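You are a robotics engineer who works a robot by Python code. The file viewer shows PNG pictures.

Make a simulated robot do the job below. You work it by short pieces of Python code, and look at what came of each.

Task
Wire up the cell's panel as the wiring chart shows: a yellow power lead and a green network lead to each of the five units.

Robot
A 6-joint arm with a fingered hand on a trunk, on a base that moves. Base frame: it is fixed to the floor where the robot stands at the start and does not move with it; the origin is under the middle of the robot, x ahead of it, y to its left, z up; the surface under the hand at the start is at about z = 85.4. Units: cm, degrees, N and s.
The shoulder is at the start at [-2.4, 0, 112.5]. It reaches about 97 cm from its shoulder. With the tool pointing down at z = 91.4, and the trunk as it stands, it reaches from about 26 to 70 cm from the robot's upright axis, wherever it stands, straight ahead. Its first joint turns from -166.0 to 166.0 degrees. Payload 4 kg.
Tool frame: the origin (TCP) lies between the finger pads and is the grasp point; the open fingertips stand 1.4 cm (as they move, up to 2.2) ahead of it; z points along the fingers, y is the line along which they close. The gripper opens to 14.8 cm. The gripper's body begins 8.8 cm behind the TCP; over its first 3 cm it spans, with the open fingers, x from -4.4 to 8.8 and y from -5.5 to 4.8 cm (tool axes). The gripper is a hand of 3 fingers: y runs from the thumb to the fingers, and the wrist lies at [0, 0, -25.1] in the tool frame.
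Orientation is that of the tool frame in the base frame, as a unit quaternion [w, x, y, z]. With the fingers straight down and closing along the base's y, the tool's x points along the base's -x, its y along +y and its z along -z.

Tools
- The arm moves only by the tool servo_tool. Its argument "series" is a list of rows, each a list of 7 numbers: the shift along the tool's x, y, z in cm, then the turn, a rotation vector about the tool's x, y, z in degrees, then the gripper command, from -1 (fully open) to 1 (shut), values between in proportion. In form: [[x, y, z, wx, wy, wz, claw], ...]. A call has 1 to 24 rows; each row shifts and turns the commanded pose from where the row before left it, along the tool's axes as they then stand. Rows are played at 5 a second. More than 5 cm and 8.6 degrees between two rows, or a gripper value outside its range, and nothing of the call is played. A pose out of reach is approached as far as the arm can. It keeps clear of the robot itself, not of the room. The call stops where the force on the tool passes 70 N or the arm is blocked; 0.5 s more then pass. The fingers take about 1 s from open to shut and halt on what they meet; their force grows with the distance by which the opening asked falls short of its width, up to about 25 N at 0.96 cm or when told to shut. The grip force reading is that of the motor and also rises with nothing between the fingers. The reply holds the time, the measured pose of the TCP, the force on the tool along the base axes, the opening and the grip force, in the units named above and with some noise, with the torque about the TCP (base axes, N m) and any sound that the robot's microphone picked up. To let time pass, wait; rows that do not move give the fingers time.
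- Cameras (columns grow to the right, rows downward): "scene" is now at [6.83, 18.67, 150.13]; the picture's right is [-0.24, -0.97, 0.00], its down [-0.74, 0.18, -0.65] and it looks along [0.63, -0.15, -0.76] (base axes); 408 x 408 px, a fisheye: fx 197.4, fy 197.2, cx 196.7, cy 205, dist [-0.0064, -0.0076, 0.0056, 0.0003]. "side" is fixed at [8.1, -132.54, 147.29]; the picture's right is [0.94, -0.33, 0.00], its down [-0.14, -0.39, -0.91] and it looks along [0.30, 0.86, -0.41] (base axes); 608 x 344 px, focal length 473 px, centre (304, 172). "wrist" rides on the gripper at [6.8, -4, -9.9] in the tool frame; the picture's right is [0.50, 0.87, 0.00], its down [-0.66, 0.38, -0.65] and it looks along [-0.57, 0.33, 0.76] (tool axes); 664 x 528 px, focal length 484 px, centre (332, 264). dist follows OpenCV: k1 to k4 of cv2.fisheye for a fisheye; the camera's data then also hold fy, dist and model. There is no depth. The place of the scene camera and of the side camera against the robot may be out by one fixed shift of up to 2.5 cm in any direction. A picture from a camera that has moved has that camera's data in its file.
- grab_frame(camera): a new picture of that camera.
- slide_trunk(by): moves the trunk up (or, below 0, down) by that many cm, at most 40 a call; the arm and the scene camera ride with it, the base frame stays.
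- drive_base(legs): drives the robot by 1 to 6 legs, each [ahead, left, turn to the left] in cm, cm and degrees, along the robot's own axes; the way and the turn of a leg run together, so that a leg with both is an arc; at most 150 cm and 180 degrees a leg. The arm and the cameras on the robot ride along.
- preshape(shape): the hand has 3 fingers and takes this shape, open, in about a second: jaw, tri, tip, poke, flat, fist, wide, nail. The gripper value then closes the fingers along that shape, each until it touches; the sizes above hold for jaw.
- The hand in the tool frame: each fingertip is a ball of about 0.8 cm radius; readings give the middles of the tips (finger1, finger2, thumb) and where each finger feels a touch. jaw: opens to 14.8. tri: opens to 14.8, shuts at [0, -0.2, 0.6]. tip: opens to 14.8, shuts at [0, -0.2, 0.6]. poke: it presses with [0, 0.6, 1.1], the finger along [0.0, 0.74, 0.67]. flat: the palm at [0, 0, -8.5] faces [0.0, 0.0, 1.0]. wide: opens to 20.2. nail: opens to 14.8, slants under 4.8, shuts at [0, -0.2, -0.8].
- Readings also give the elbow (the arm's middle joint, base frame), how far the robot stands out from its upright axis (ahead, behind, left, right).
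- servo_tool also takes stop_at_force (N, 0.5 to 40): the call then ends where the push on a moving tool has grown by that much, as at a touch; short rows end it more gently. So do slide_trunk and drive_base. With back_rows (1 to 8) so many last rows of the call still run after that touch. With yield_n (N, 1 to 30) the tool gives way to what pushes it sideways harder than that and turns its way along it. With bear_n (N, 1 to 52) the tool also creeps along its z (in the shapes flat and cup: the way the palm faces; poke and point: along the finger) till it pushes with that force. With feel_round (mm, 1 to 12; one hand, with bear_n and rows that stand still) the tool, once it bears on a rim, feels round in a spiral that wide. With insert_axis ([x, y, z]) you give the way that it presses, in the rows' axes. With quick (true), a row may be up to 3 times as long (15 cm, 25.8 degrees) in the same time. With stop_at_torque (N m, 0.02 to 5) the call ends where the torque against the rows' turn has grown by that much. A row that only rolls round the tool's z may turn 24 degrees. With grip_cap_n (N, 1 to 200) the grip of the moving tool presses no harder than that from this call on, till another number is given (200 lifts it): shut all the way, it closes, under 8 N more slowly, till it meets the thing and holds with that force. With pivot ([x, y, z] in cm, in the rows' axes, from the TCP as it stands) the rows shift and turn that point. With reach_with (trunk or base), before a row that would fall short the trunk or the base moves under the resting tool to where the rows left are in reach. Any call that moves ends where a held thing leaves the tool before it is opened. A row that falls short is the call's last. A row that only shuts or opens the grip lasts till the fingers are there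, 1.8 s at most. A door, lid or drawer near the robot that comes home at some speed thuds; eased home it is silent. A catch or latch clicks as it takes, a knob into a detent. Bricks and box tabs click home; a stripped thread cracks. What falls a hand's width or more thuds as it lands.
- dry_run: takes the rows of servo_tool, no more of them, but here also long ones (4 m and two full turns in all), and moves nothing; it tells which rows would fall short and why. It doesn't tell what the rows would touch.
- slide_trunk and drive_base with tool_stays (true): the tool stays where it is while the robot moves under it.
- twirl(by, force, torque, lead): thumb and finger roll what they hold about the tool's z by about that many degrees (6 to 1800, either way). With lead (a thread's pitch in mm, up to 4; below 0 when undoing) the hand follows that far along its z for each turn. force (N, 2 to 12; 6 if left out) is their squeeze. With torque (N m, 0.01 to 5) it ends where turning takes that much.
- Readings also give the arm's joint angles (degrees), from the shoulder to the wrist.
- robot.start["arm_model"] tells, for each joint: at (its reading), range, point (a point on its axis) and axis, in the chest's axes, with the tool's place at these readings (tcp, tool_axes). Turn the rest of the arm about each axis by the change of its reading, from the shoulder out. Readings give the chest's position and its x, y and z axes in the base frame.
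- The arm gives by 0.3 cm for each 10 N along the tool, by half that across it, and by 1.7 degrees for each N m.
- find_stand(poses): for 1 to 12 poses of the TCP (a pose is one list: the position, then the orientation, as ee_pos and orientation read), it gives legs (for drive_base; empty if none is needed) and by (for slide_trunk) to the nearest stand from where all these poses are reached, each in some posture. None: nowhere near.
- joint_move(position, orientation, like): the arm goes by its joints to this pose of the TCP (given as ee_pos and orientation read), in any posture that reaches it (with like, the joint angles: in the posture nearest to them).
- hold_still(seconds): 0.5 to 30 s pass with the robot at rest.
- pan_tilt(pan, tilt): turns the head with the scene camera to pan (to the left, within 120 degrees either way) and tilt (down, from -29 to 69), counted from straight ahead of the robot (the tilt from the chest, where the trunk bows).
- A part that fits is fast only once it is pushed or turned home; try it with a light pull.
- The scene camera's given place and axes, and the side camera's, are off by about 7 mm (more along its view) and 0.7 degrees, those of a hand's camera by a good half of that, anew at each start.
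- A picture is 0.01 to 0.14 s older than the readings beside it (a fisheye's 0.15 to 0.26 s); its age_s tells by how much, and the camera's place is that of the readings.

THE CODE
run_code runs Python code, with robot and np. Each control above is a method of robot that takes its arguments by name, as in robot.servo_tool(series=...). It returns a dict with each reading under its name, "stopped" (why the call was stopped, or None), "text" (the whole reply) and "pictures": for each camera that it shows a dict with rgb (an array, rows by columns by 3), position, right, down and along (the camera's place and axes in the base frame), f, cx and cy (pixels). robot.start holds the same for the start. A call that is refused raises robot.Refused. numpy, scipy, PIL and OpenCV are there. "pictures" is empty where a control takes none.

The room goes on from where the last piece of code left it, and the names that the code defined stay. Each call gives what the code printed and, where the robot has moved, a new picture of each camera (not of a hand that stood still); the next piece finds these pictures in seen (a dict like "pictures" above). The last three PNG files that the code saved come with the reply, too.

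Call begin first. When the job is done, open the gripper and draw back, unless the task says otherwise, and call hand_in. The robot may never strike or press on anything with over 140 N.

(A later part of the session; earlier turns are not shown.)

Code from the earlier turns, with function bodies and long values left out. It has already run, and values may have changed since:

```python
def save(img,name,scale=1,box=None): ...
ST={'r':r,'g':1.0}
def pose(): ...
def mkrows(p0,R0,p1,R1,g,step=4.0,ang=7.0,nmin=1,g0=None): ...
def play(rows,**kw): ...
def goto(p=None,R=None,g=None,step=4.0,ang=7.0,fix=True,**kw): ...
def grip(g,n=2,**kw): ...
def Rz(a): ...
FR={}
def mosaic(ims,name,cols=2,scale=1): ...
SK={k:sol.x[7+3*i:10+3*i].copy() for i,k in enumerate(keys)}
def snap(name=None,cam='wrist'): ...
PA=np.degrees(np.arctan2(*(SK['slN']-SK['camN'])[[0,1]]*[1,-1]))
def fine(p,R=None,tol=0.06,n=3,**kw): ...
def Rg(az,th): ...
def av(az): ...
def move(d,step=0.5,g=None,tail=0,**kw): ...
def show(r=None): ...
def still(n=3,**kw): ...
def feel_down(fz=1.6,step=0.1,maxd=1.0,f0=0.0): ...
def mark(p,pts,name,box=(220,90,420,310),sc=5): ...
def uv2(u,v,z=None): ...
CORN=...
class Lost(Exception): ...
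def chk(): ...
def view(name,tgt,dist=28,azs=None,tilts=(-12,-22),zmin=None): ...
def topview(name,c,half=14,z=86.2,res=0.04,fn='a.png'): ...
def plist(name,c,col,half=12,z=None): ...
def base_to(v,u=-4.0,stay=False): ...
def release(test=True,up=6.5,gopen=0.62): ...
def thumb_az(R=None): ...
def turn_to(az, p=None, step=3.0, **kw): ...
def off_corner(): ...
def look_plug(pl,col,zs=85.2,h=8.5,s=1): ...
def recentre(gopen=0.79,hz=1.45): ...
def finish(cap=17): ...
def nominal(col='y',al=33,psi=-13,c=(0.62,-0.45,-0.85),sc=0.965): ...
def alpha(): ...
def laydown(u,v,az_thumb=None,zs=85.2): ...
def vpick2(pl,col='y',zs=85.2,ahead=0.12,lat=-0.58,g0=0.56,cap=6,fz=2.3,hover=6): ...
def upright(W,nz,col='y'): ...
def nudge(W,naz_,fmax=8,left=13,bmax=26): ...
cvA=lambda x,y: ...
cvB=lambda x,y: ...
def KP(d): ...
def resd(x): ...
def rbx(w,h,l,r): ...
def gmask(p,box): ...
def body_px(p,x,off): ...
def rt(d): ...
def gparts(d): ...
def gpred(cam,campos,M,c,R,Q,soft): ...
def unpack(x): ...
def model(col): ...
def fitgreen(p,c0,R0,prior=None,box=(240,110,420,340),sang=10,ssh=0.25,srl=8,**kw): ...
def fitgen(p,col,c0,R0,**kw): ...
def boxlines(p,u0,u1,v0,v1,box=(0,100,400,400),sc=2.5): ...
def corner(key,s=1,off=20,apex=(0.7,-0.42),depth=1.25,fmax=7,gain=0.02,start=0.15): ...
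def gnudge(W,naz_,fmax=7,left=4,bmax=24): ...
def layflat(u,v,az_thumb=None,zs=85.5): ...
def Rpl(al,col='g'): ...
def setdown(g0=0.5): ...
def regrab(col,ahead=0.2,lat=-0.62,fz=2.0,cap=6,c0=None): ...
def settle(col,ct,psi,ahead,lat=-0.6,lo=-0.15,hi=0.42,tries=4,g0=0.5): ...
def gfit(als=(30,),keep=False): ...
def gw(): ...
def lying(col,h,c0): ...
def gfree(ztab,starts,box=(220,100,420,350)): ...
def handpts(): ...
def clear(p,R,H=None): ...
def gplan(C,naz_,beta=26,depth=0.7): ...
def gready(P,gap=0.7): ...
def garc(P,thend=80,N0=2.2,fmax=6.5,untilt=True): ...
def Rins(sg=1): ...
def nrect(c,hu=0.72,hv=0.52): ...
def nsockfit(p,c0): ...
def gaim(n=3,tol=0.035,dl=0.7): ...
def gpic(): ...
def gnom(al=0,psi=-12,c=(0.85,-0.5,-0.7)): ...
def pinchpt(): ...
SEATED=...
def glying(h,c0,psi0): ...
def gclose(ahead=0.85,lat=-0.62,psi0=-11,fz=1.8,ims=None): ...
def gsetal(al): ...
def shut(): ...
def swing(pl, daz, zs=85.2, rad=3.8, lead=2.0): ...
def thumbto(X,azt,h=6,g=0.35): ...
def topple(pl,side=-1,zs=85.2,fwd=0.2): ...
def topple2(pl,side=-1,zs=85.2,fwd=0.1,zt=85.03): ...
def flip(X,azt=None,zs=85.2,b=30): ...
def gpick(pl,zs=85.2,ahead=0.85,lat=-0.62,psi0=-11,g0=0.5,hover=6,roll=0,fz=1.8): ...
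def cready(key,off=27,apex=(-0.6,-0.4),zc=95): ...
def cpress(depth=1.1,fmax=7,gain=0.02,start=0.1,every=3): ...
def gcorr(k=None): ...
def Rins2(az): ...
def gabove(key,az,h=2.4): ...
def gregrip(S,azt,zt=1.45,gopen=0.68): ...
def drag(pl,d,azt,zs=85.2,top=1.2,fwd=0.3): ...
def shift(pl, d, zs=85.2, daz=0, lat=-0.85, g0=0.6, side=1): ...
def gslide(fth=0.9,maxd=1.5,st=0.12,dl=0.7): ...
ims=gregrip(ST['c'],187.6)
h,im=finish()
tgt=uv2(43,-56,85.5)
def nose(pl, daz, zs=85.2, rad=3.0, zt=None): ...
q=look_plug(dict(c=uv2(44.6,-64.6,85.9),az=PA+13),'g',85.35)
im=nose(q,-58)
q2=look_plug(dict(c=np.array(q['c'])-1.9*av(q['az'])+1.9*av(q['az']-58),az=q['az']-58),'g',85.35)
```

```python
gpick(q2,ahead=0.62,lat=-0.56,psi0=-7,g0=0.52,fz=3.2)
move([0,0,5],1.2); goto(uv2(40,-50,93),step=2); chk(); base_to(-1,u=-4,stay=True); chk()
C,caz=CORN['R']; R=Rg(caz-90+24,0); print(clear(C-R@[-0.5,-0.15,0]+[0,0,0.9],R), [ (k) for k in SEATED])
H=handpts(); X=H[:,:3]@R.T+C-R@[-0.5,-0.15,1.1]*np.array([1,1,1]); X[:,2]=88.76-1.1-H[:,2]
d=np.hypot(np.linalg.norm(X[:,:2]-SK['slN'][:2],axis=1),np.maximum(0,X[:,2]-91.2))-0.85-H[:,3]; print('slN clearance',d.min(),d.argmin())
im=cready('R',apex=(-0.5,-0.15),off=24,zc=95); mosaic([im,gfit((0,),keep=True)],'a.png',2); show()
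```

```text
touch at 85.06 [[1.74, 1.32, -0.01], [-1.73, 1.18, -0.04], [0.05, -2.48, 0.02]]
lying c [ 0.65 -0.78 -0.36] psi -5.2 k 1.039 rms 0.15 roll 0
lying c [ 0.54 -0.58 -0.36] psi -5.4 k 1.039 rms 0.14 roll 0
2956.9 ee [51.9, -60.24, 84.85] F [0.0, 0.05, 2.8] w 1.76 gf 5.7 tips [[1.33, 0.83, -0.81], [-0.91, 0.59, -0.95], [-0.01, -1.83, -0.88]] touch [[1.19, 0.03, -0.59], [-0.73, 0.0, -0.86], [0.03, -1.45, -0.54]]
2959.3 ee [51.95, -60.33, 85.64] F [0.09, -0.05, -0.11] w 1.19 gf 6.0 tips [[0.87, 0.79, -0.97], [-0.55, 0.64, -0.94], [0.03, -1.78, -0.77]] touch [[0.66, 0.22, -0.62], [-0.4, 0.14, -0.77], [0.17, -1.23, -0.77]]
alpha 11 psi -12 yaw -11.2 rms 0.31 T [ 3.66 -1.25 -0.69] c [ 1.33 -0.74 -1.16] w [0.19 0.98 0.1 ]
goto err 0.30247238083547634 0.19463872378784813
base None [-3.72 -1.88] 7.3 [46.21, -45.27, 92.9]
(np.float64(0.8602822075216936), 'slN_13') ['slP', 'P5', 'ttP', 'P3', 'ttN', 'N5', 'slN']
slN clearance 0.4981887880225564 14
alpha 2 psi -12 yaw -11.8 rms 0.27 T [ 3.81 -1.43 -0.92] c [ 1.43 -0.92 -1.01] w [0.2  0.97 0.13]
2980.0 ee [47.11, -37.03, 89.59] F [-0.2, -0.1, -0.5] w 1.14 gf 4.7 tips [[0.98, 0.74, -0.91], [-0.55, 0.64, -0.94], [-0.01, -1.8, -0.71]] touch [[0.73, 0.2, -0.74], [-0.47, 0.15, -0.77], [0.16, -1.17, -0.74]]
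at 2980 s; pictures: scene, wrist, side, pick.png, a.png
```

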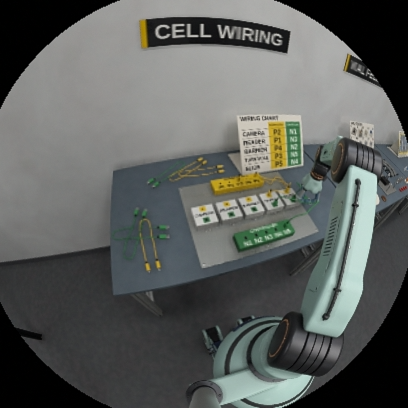

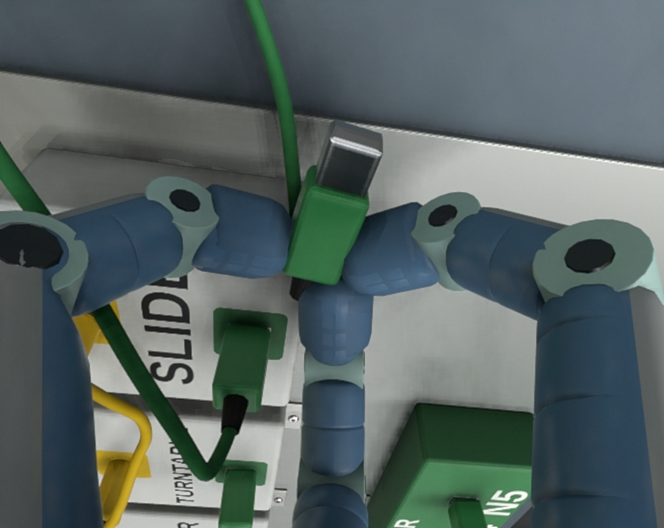

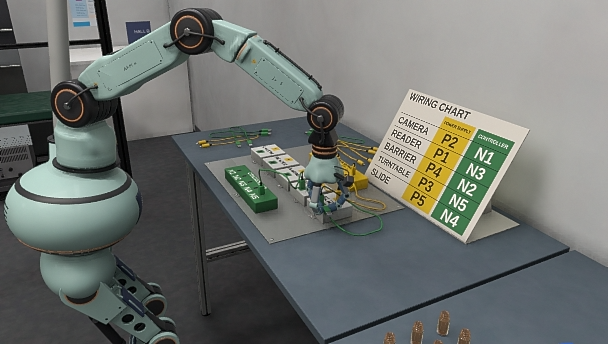

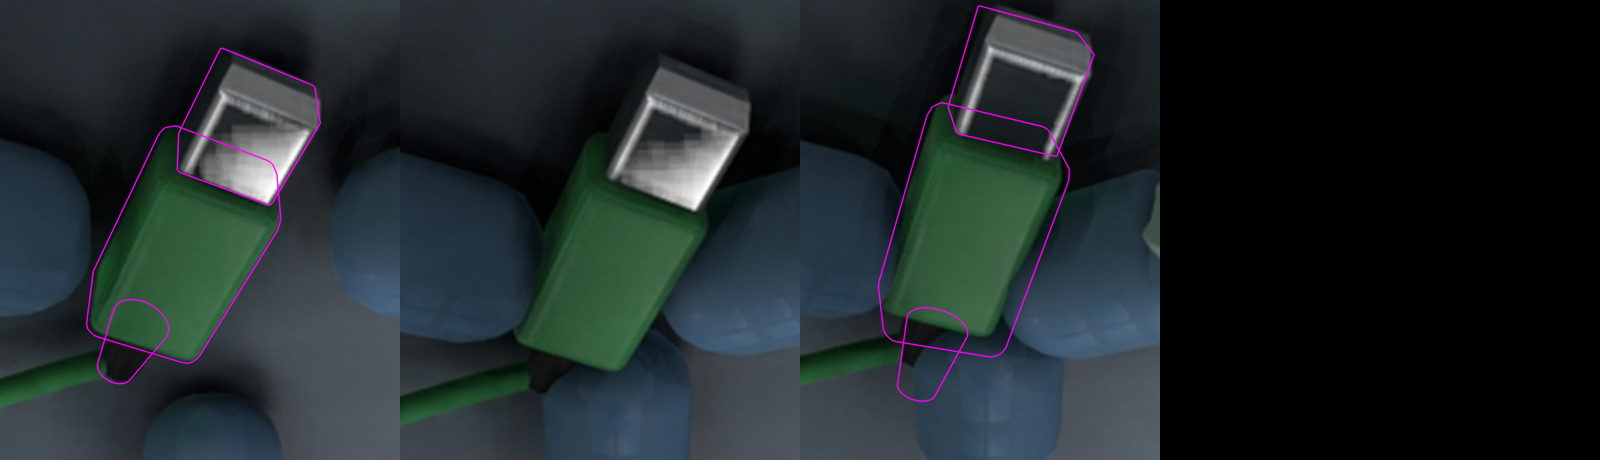

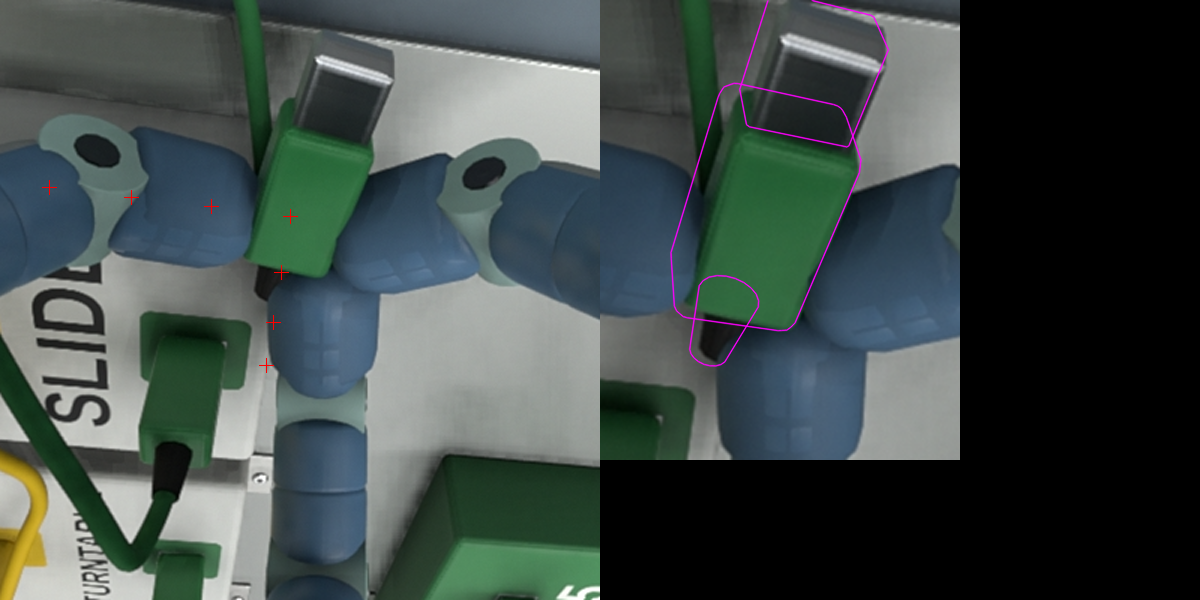

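```python
move([0,0,2.5],0.8); turn_to(8,uv2(40,-52,91),step=1.5); base_to(-14,u=-3.5,stay=True); turn_to(18,uv2(41,-64,88),step=1.5); chk(); ims=[snap()['rgb']]
goto(uv2(41,-64,86.2),step=1.0,stop_at_force=3); move([0,0,-0.6],0.2,stop_at_force=2); feel_down(0.9,0.12,0.9); show(); grip(0.76,3); grip(0.52,3); move([0,0,0.3],0.3,tail=3)
ct,psi,rms,im=glying(0.25,(1.2,-0.6),-10); ims.append(snap()['rgb']); ims.append(im); mosaic(ims,'a.png',3)
```

```text
base None [ -3.05 -13.74] 7.5 [46.62, -45.9, 90.9]
2994.7 ee [49.18, -58.01, 84.99] F [-0.41, -0.02, 0.93] w 1.11 gf 4.7 tips [[0.98, 0.74, -0.91], [-0.59, 0.58, -0.94], [0.04, -1.77, -0.88]] touch [[0.86, 0.26, -0.57], [-0.37, 0.08, -0.76], [0.22, -1.3, -0.6]]
lying c [ 1.28 -0.64 -0.36] psi -23.6 k 1.025 rms 0.15 roll 0
at 2999 s; pictures: scene, wrist, side, a.png
```

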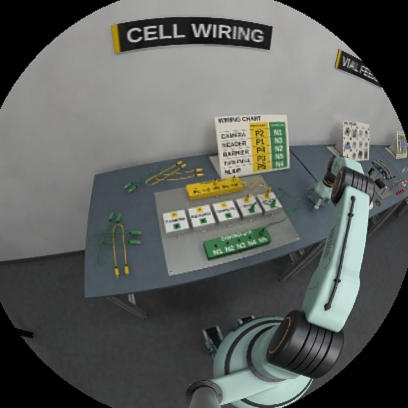

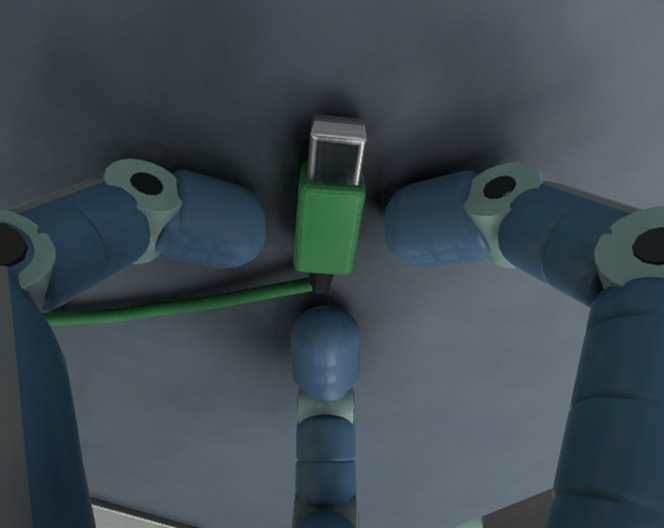

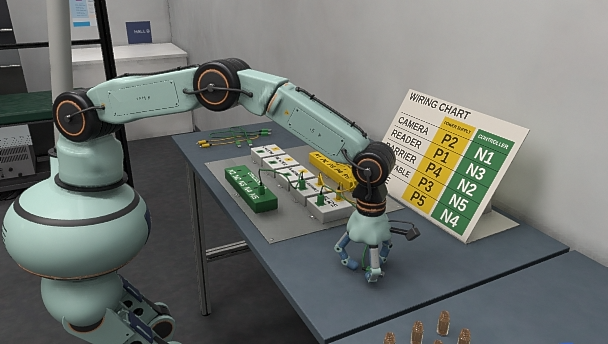

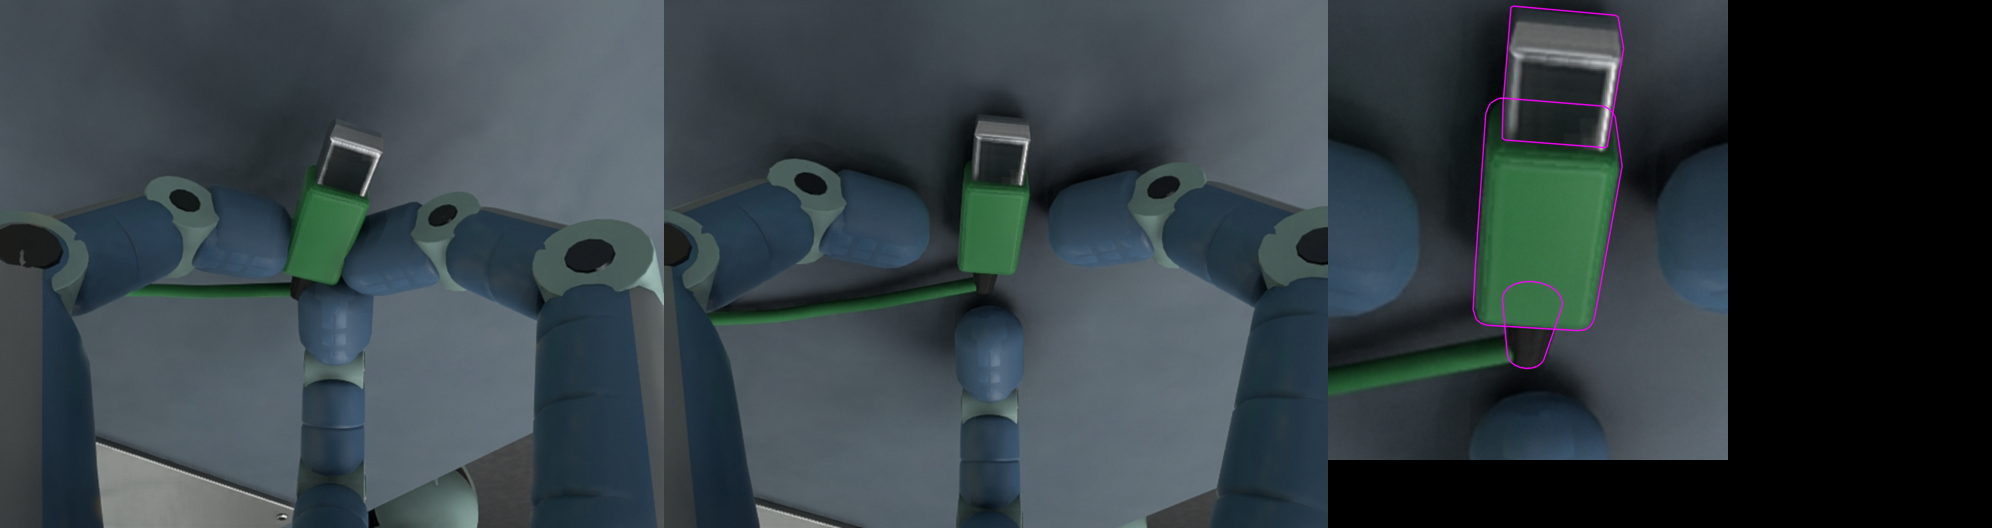

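```python
def gclose(ahead=0.5,lat=-0.56,psi0=-5,fz=3.0,ims=None,c0=None,cap=6):
    ims=[] if ims is None else ims
    try:
        for i in range(5):
            ct,psi,rms,im=glying(0.25,*(c0 if (c0 and i==0) else ((ahead,lat),psi0))); dp=float(psi-psi0) if abs(psi-psi0)>2.5 else 0
            e=np.r_[ct[:2],0]-Rz(dp)@[ahead,lat,0]
            if i==0: ims.append(im)
            if rms>0.3 or np.linalg.norm(e)>1.3 or abs(dp)>28: raise Lost('lying fit')
            if np.linalg.norm(e)<0.1 and dp==0 or i==4: break
            p0,R0=pose(); play(mkrows(p0,R0,p0+R0@e*(1 if i==0 else 0.8),R0@Rz(dp),ST['g'],step=0.4,ang=6)+[[0,0,0,0,0,0,ST['g']]]*2)
        move([0,0,-0.25],0.25,tail=1); feel_down(fz-0.6,0.1,0.6)
        grip(1.0,6,grip_cap_n=cap,bear_n=fz); show(); ims.append(mark(snap(),[],None,(220,110,420,340),2))
        move([0,0,0.8],0.4,tail=2); grip(1.0,2,grip_cap_n=cap-1); show(); chk()
        ims.append(gfit((0,)))
    finally: mosaic(ims,'pick.png',4)
gclose(0.48,-0.56,-5,c0=((1.28,-0.64),-23))
```

```text
lying c [ 1.29 -0.63 -0.36] psi -23.8 k 1.027 rms 0.15 roll 0
lying c [ 0.49 -0.68 -0.36] psi -5.7 k 1.012 rms 0.15 roll 0
lying c [ 0.47 -0.53 -0.36] psi -5.8 k 1.018 rms 0.15 roll 0
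3005.7 ee [49.53, -58.87, 84.87] F [-0.06, 0.14, 2.5] w 1.81 gf 4.0 tips [[1.0, 0.96, -0.98], [-1.3, 0.82, -0.98], [0.02, -1.8, -0.89]] touch [[1.02, 0.26, -0.56], [-0.98, 0.26, -0.81], [0.15, -1.26, -0.52]]
3007.2 ee [49.59, -58.98, 85.68] F [0.04, 0.06, 0.0] w 1.68 gf 4.2 tips [[1.17, 0.78, -0.89], [-1.28, 0.78, -0.93], [-0.03, -1.81, -0.88]] touch [[0.93, 0.15, -0.43], [-0.96, 0.31, -0.77], [0.08, -1.16, -0.81]]
alpha -2 psi -11 yaw -11.1 rms 0.13 T [ 3.18 -1.1  -1.1 ] c [ 0.8  -0.62 -1.  ] w [ 0.19  0.98 -0.  ]
at 3007 s; pictures: scene, wrist, side, pick.png
```

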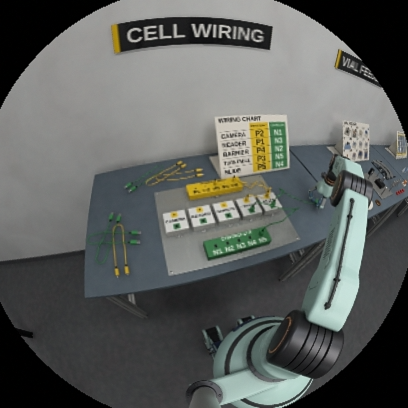

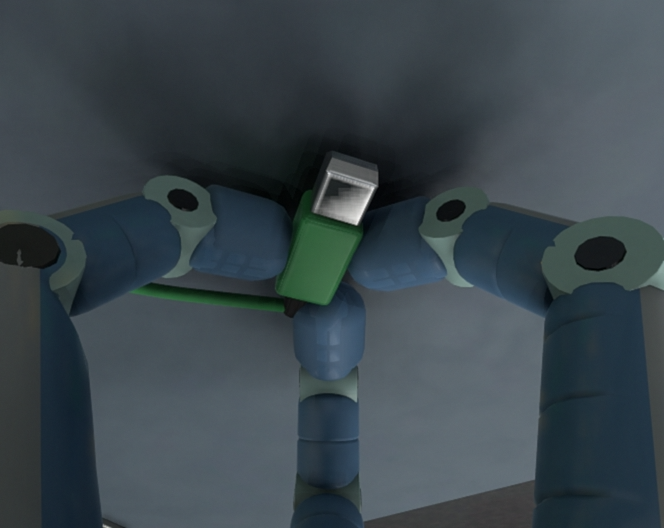

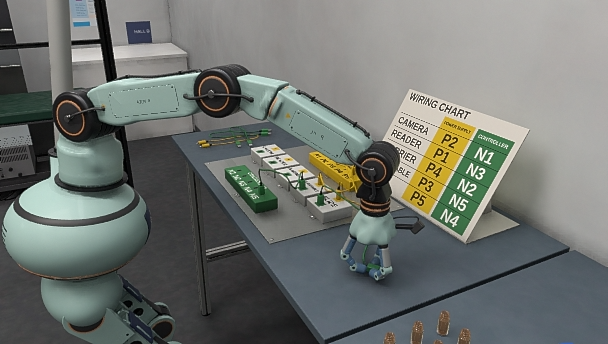

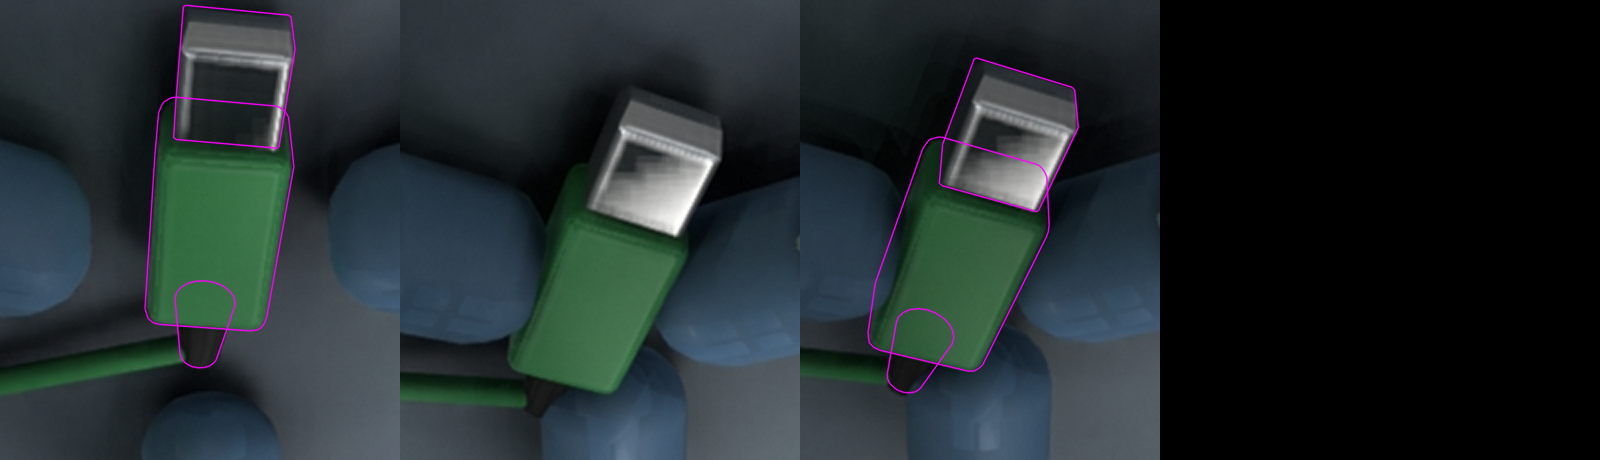

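```python
base_to(-6,u=-3.5,stay=True) if False else None
ims=[]; turn_to(10,uv2(33,-57,87),step=1.5); base_to(-3,u=-3.5,stay=True); chk(); ims.append(snap()['rgb'])
C,caz=CORN['R']; R=Rg(caz-90+24,0); A=np.array([-0.6,-0.15,0]); Pc=C-R@A
goto(Pc-av(PA+55)*9+[0,0,0.3],R,step=1.5); ims.append(snap()['rgb']); goto(Pc-av(PA+55)*4+[0,0,0.9],R,step=1.2); ims.append(snap()['rgb']); mosaic(ims,'a.png',3); show()
```

```text
base None [-3.62 -2.92] 7.7 [40.27, -52.52, 87.15]
3015.2 ee [45.43, -40.77, 89.65] F [-0.1, 0.1, -0.6] w 1.66 gf 3.8 tips [[1.14, 0.78, -0.84], [-1.17, 0.66, -0.88], [-0.03, -1.81, -0.88]] touch [[0.89, 0.09, -0.63], [-1.04, 0.21, -0.79], [0.08, -1.34, -0.84]]
at 3015 s; pictures: scene, wrist, side, a.png
```

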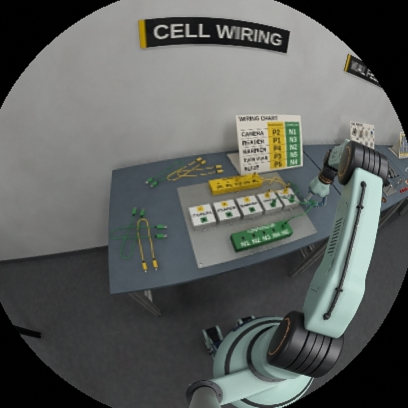

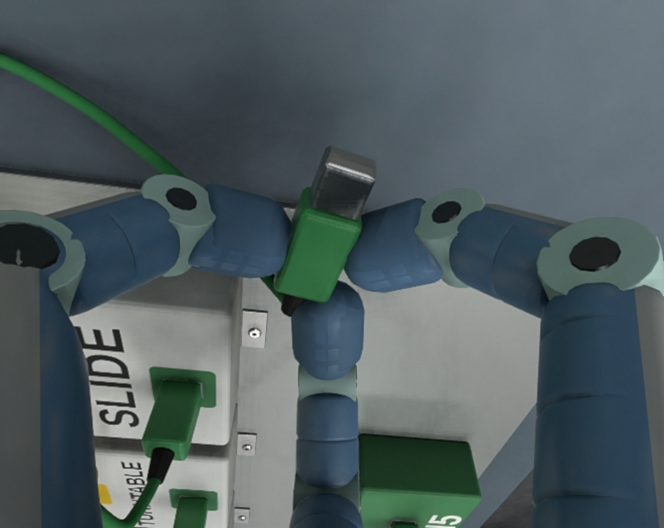

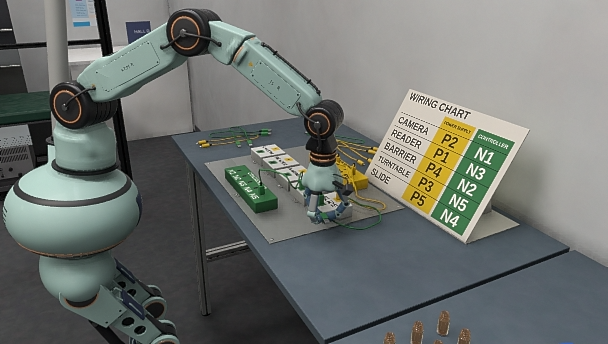

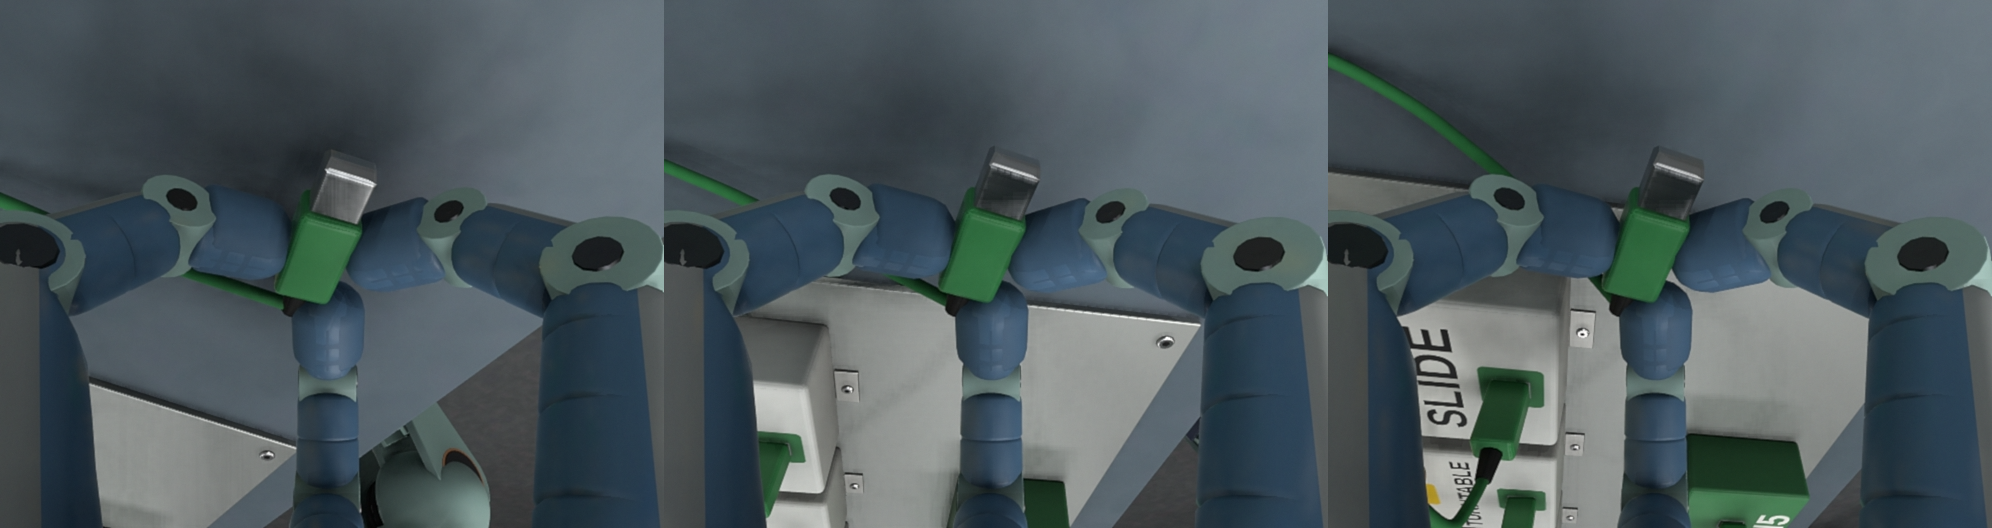

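```python
ST['corner']=(C,R,A); ST['s']=1; fine(Pc+[0,0,0.9],R,step=0.8); ims=[mark(snap(),[(C,(255,0,0))],None,(200,110,410,350),2)]; show()
ims+=cpress(0.55,gain=0.01,fmax=6,every=3); mosaic(ims,'a.png',5)
```

```text
3018.4 ee [46.98, -37.13, 89.56] F [0.2, -0.6, -0.8] w 1.66 gf 3.4 tips [[1.14, 0.78, -0.84], [-1.17, 0.66, -0.88], [-0.03, -1.81, -0.88]] touch [[0.87, 0.11, -0.66], [-1.02, 0.15, -0.83], [0.09, -1.34, -0.78]]
-0.03:[0.5 0.2 0.4] -0.04:[ 0.3 -0.  -0.3] -0.08:[-0.1 -0.8 -1.7] -0.17:[-0.  -0.6 -4.1] -0.32:[ 0.  -0.4 -4.4] -0.37:[ 0.1 -0.5 -4. ] -0.47:[-0.1 -0.7 -5.2] -0.66:[ 0.2 -0.6 -5.1]
[-0.69 -0.24 -0.66]
3027.3 ee [46.95, -37.25, 88.1] F [0.55, -0.35, 5.14] w 1.57 gf 4.5 tips [[1.01, 0.77, -0.86], [-0.83, 0.69, -1.17], [-0.03, -1.81, -0.88]] touch [[0.91, 0.11, -0.59], [-0.45, 0.44, -0.88], [0.22, -1.19, -0.55]]
at 3027 s; pictures: scene, wrist, side
```

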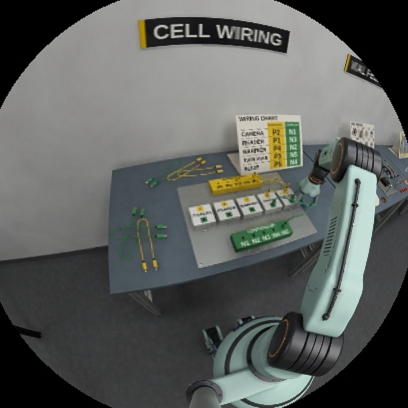

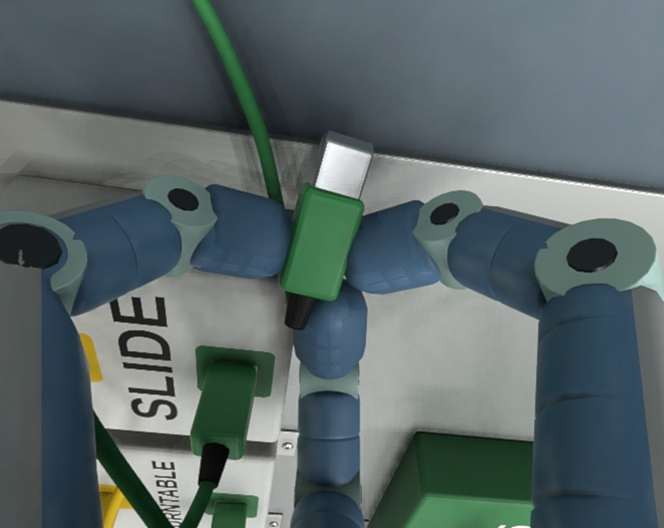

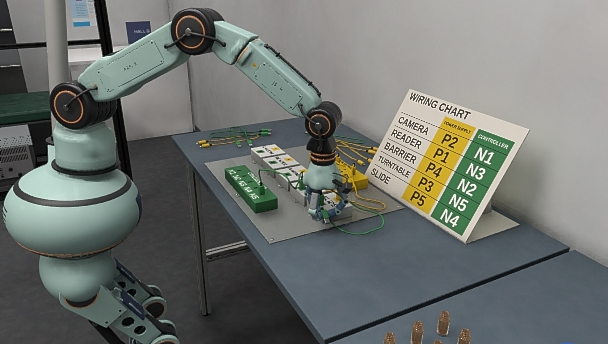

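```python
ims=cpress(0.85,gain=0.01,fmax=7,every=9); chk(); off_corner(); ims.append(gfit((25,))); mosaic(ims,'a.png',2); show()
```

```text
-0.98:[ 1.  -0.3 -1.8]
[-0.66 -0.4  -0.98]
3028.2 ee [46.8, -37.18, 87.78] F [0.08, -1.05, 1.75] w 1.47 gf 3.3 tips [[1.01, 0.77, -0.86], [-0.95, 0.61, -1.09], [-0.03, -1.81, -0.88]] touch [[0.8, 0.13, -0.65], [-0.48, 0.31, -0.96], [0.21, -1.17, -0.59]]
alpha 28 psi -16 yaw -16.9 rms 0.17 T [ 2.93 -1.16  0.54] c [ 0.87 -0.55 -0.6 ] w [ 0.29  0.96 -0.01]
3030.7 ee [46.68, -37.85, 92.47] F [-0.15, 0.48, -0.1] w 1.39 gf 3.5 tips [[1.01, 0.77, -0.86], [-0.95, 0.68, -1.01], [-0.03, -1.83, -0.73]] touch [[0.91, 0.11, -0.74], [-0.62, 0.33, -0.9], [0.16, -1.2, -0.58]]
at 3031 s; pictures: scene, wrist, side, a.png
```

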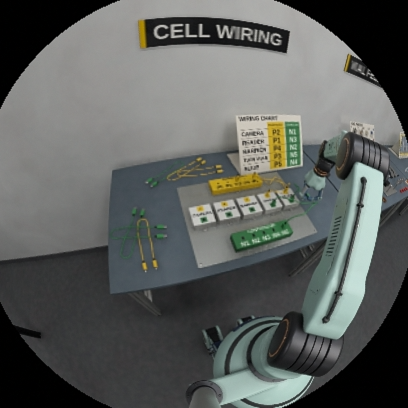

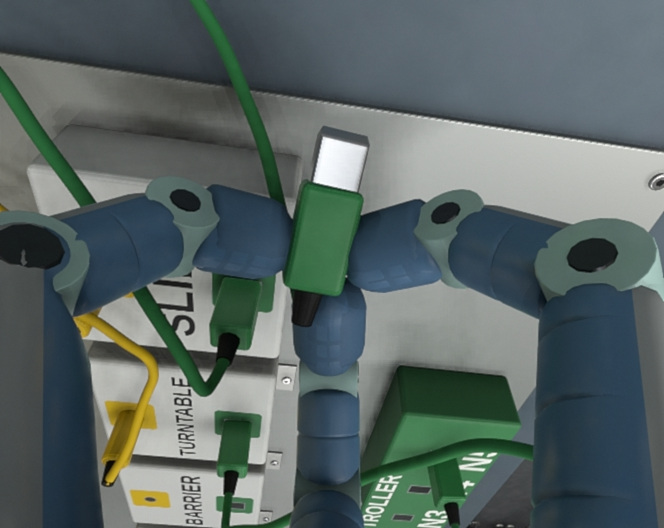

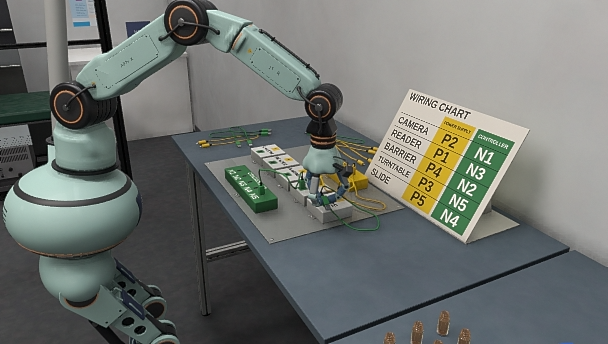

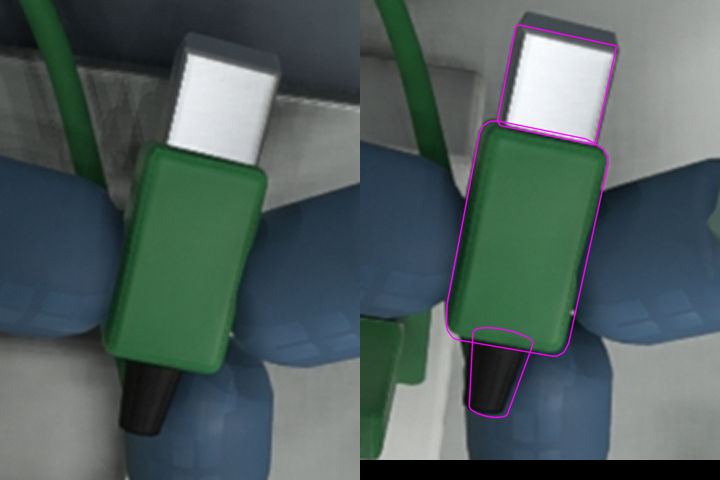

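```python
for nm,Cw in(('slide front',uv2(42.05,-41.6,88.76)),('ctl front',uv2(28.75,-29.3,88.76)),('ctl front mid',uv2(28.75,-17,88.76))):
    print(nm,[(b,round(float(P['cl'][0]),2),P['cl'][1],round(P['th0'])) for b in(10,15,20) for P in [gplan(Cw,PA,beta=b,depth=0.62)]])
P=gplan(uv2(42.05,-41.6,88.76),PA,beta=15,depth=0.62); goto(uv2(38,-46,92.5),step=1.5); ims=[gready(P)]; ims.append(gfit((30,),keep=True)); mosaic(ims,'a.png',2); show()
```

```text
slide front [(10, -0.58, 'slN_21', 30), (15, -0.62, 'slN_21', 35), (20, -0.7, 'slN_21', 40)]
ctl front [(10, 1.09, 'ctl2', 30), (15, 1.06, 'ctl2', 35), (20, 1.04, 'ctl2', 40)]
ctl front mid [(10, 0.39, 'ctl3', 30), (15, 0.37, 'ctl3', 35), (20, 0.36, 'ctl3', 40)]
goto err 0.3134960452381085 0.20825517343101138
f0 [ 0.21  0.26 -0.1 ] None
alpha 65 psi -3 yaw -6.6 rms 0.50 T [ 3.34 -1.28 -1.18] c [ 2.33 -1.22 -3.39] w [ 0.12  0.99 -0.03]
3040.4 ee [43.42, -36.34, 89.05] F [0.21, 0.26, -0.1] w 1.4 gf 3.6 tips [[1.01, 0.77, -0.86], [-0.95, 0.68, -1.01], [-0.03, -1.83, -0.73]] touch [[0.94, 0.27, -0.58], [-0.63, 0.27, -0.84], [0.23, -1.26, -0.66]]
at 3040 s; pictures: scene, wrist, side, a.png
```

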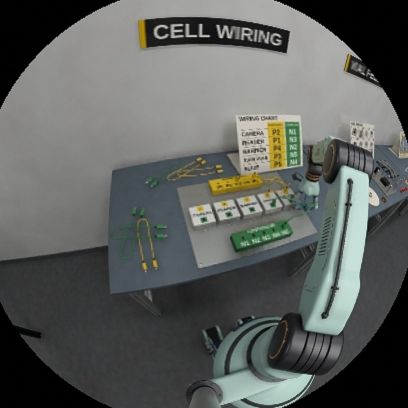

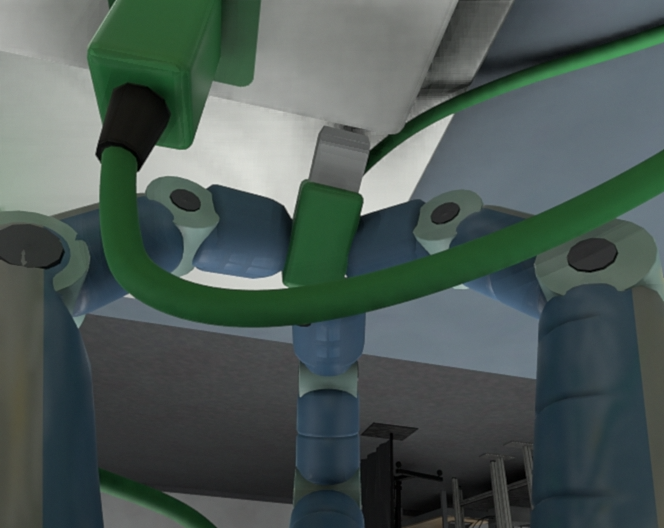

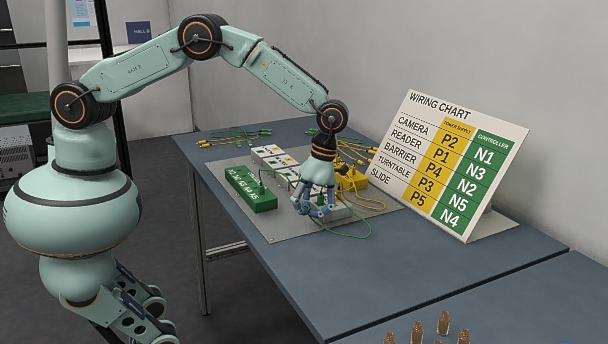

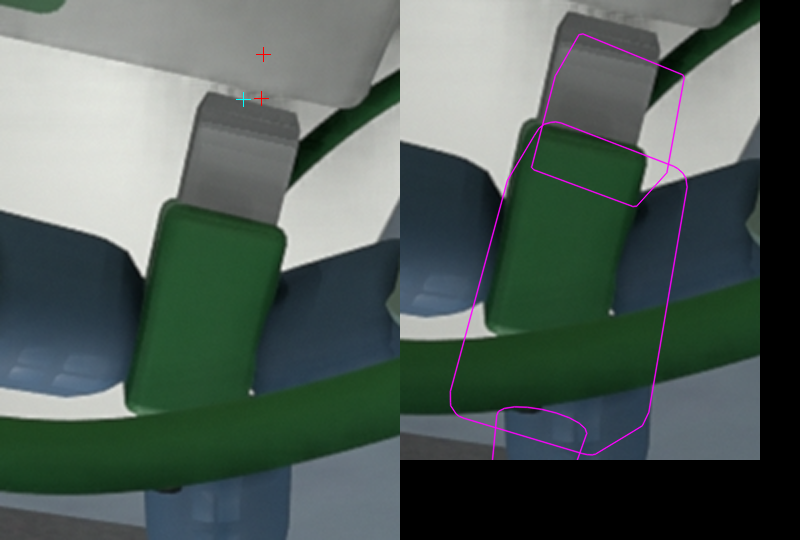

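```python
move(-P['n']*2.5+[0,0,0.8],0.6); goto(uv2(32,-47,91),Rg(thumb_az(),0),step=1.5); goto(uv2(24,-42,91),step=1.5); chk(); ims=[gfit((28,))]
P=gplan(uv2(28.75,-29.3,88.76),PA,beta=16,depth=0.65); print(P['cl'],P['th0']); goto(uv2(23.5,-30,92.2),step=1.5); ims.append(gready(P)); mosaic(ims,'a.png',2); show()
```

```text
goto err 0.39741340023850164 0.28626724200409326
alpha 30 psi -15 yaw -16.2 rms 0.14 T [ 2.95 -1.15  0.55] c [ 0.91 -0.59 -0.66] w [ 0.28  0.96 -0.03]
(np.float64(1.0423263269221394), 'ctl2') 37.83605297812729
f0 [-0.13 -0.19 -0.04] None
3054.2 ee [28.41, -26.04, 89.25] F [-0.13, -0.19, -0.04] w 1.38 gf 3.5 tips [[1.01, 0.77, -0.86], [-0.95, 0.68, -1.01], [-0.03, -1.83, -0.73]] touch [[0.89, 0.23, -0.65], [-0.62, 0.3, -0.9], [0.1, -1.14, -0.72]]
at 3054 s; pictures: scene, wrist, side, a.png
```

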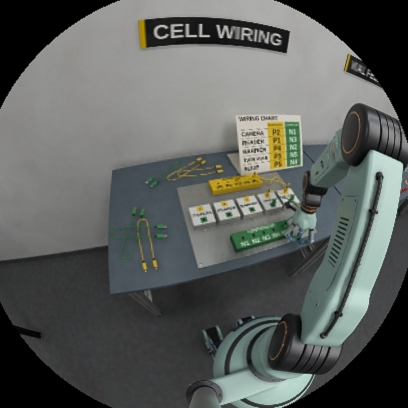

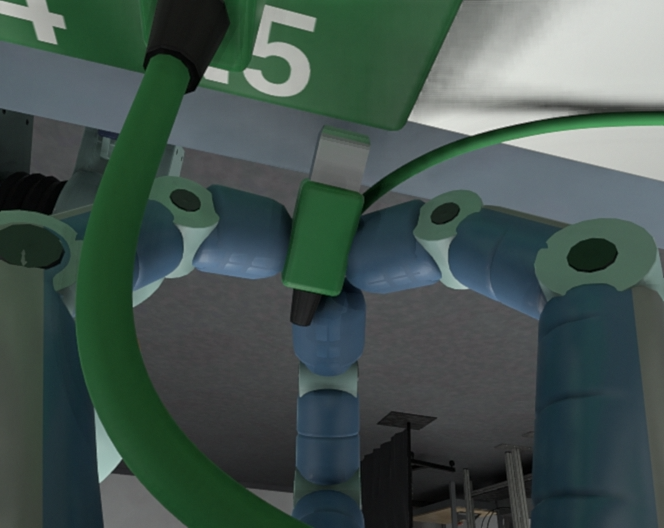

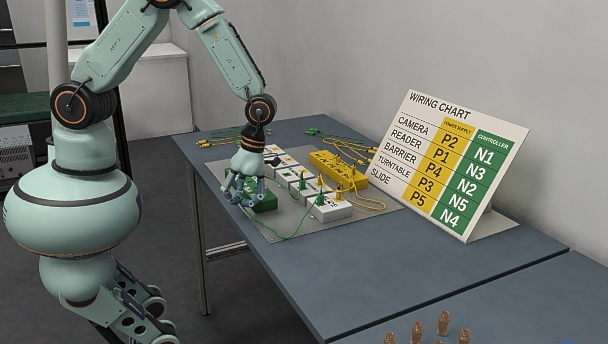

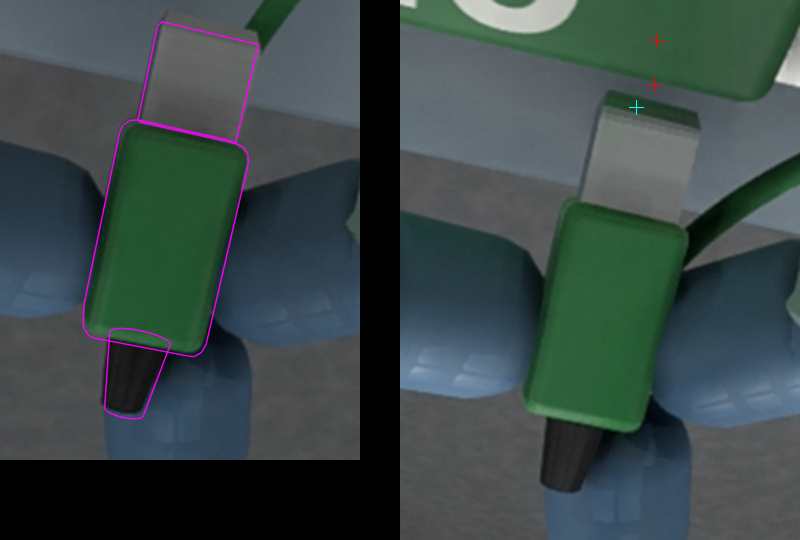

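```python
ims=[]
try: ims+=garc(P,fmax=4.5)
finally: mosaic(ims or [snap()['rgb']],'a.png',3)
```

```text
contact after 0.93 [-1.5 -0.1  0.5]
39:1.5,0.1,0.5(0.01) 45:1.0,-0.0,-0.1(-0.10) 45:1.4,0.0,0.5(0.06) 48:1.2,0.6,-0.3(0.15) 52:1.1,0.3,-0.3(0.03) 56:1.3,0.1,-0.2(0.09) 60:1.0,0.3,-0.0(0.06) 62:0.9,0.7,0.1(0.05) 64:0.9,-0.2,-0.2(0.06) 71:0.5,0.2,0.0(0.01) 73:0.2,0.1,-0.1(0.02) 76:0.1,0.2,0.2(0.11) 78:0.3,0.4,0.0(0.13) 81:0.5,0.6,0.1(0.08)
3072.5 ee [31.09, -25.76, 90.38] F [-0.73, 0.3, 0.02] w 1.13 gf 3.9 tips [[1.01, 0.93, -0.8], [-0.8, 0.51, -0.93], [0.03, -1.53, -0.73]] touch [[0.8, 0.28, -0.42], [-0.2, 0.29, -1.2], [0.33, -1.13, -0.46]]
13:0.3,0.1,-0.4 10:0.5,-0.2,0.1 6:0.1,0.1,-0.2 3:0.4,-0.1,0.0 0:0.4,-0.1,-0.2
3082.6 ee [30.18, -26.02, 92.79] F [-0.17, -0.04, 0.52] w 0.98 gf 5.5 tips [[1.01, 0.93, -0.8], [-0.72, 0.48, -0.97], [0.03, -1.53, -0.73]] touch [[0.77, 0.29, -0.65], [-0.02, 0.23, -1.14], [0.15, -1.13, -0.54]]
alpha 81 psi -59 yaw -11.5 rms 0.54 T [ 2.19 -1.39  0.6 ] c [ 2.   -1.07 -1.81] w [0.2  0.97 0.11]
at 3083 s; pictures: scene, wrist, side, a.png
```

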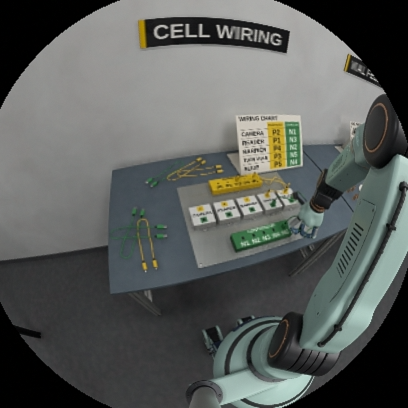

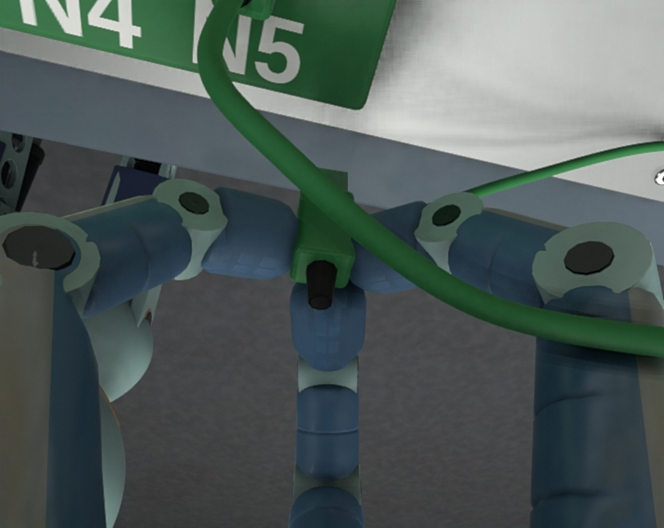

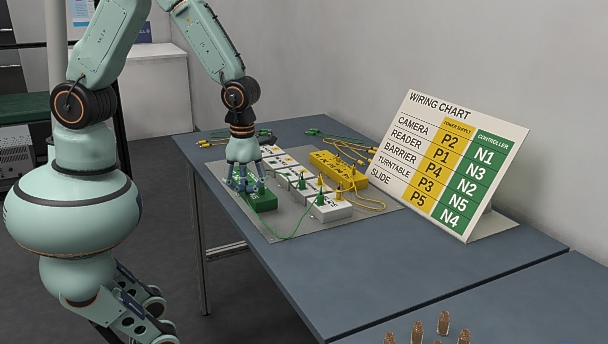

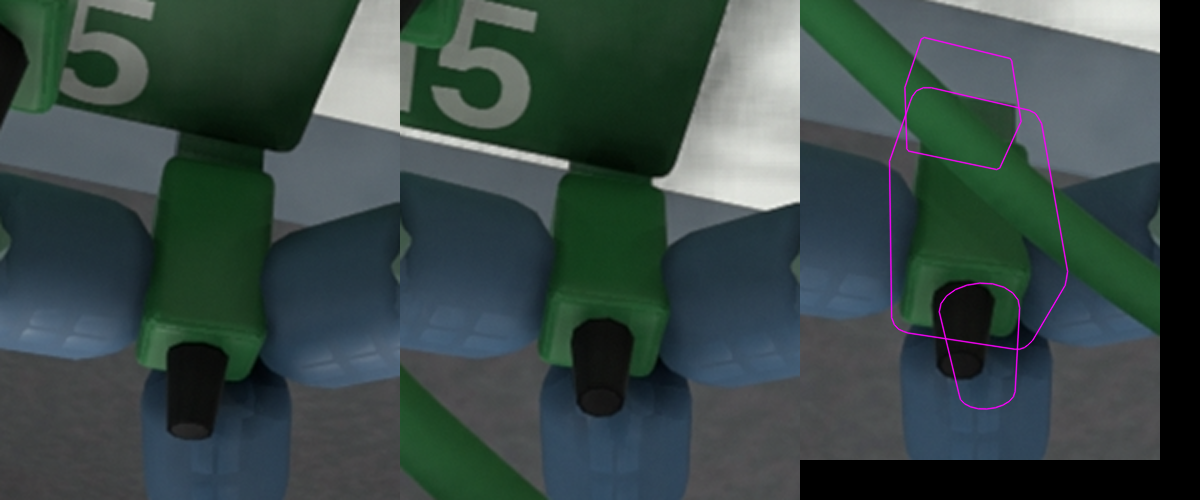

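```python
goto(uv2(22,-33,92.5),step=1.5); turn_to(60,uv2(23,-45,92),step=1.5); turn_to(-15,uv2(27,-58,90),step=1.5); chk(); ims=[snap()['rgb']]
goto(uv2(26,-62,89.5),step=1.0,stop_at_force=1.5); still(2); ims.append(snap()['rgb']); mosaic(ims,'a.png',2); show()
```

```text
goto err 0.36424993688035695 0.19739267805064423
3091.4 ee [34.29, -58.16, 89.34] F [0.58, 0.06, -0.03] w 0.98 gf 4.9 tips [[1.01, 0.93, -0.8], [-0.71, 0.47, -1.14], [0.03, -1.53, -0.73]] touch [[0.79, 0.34, -0.6], None, [0.23, -1.08, -0.53]]
at 3091 s; pictures: scene, wrist, side, a.png
```

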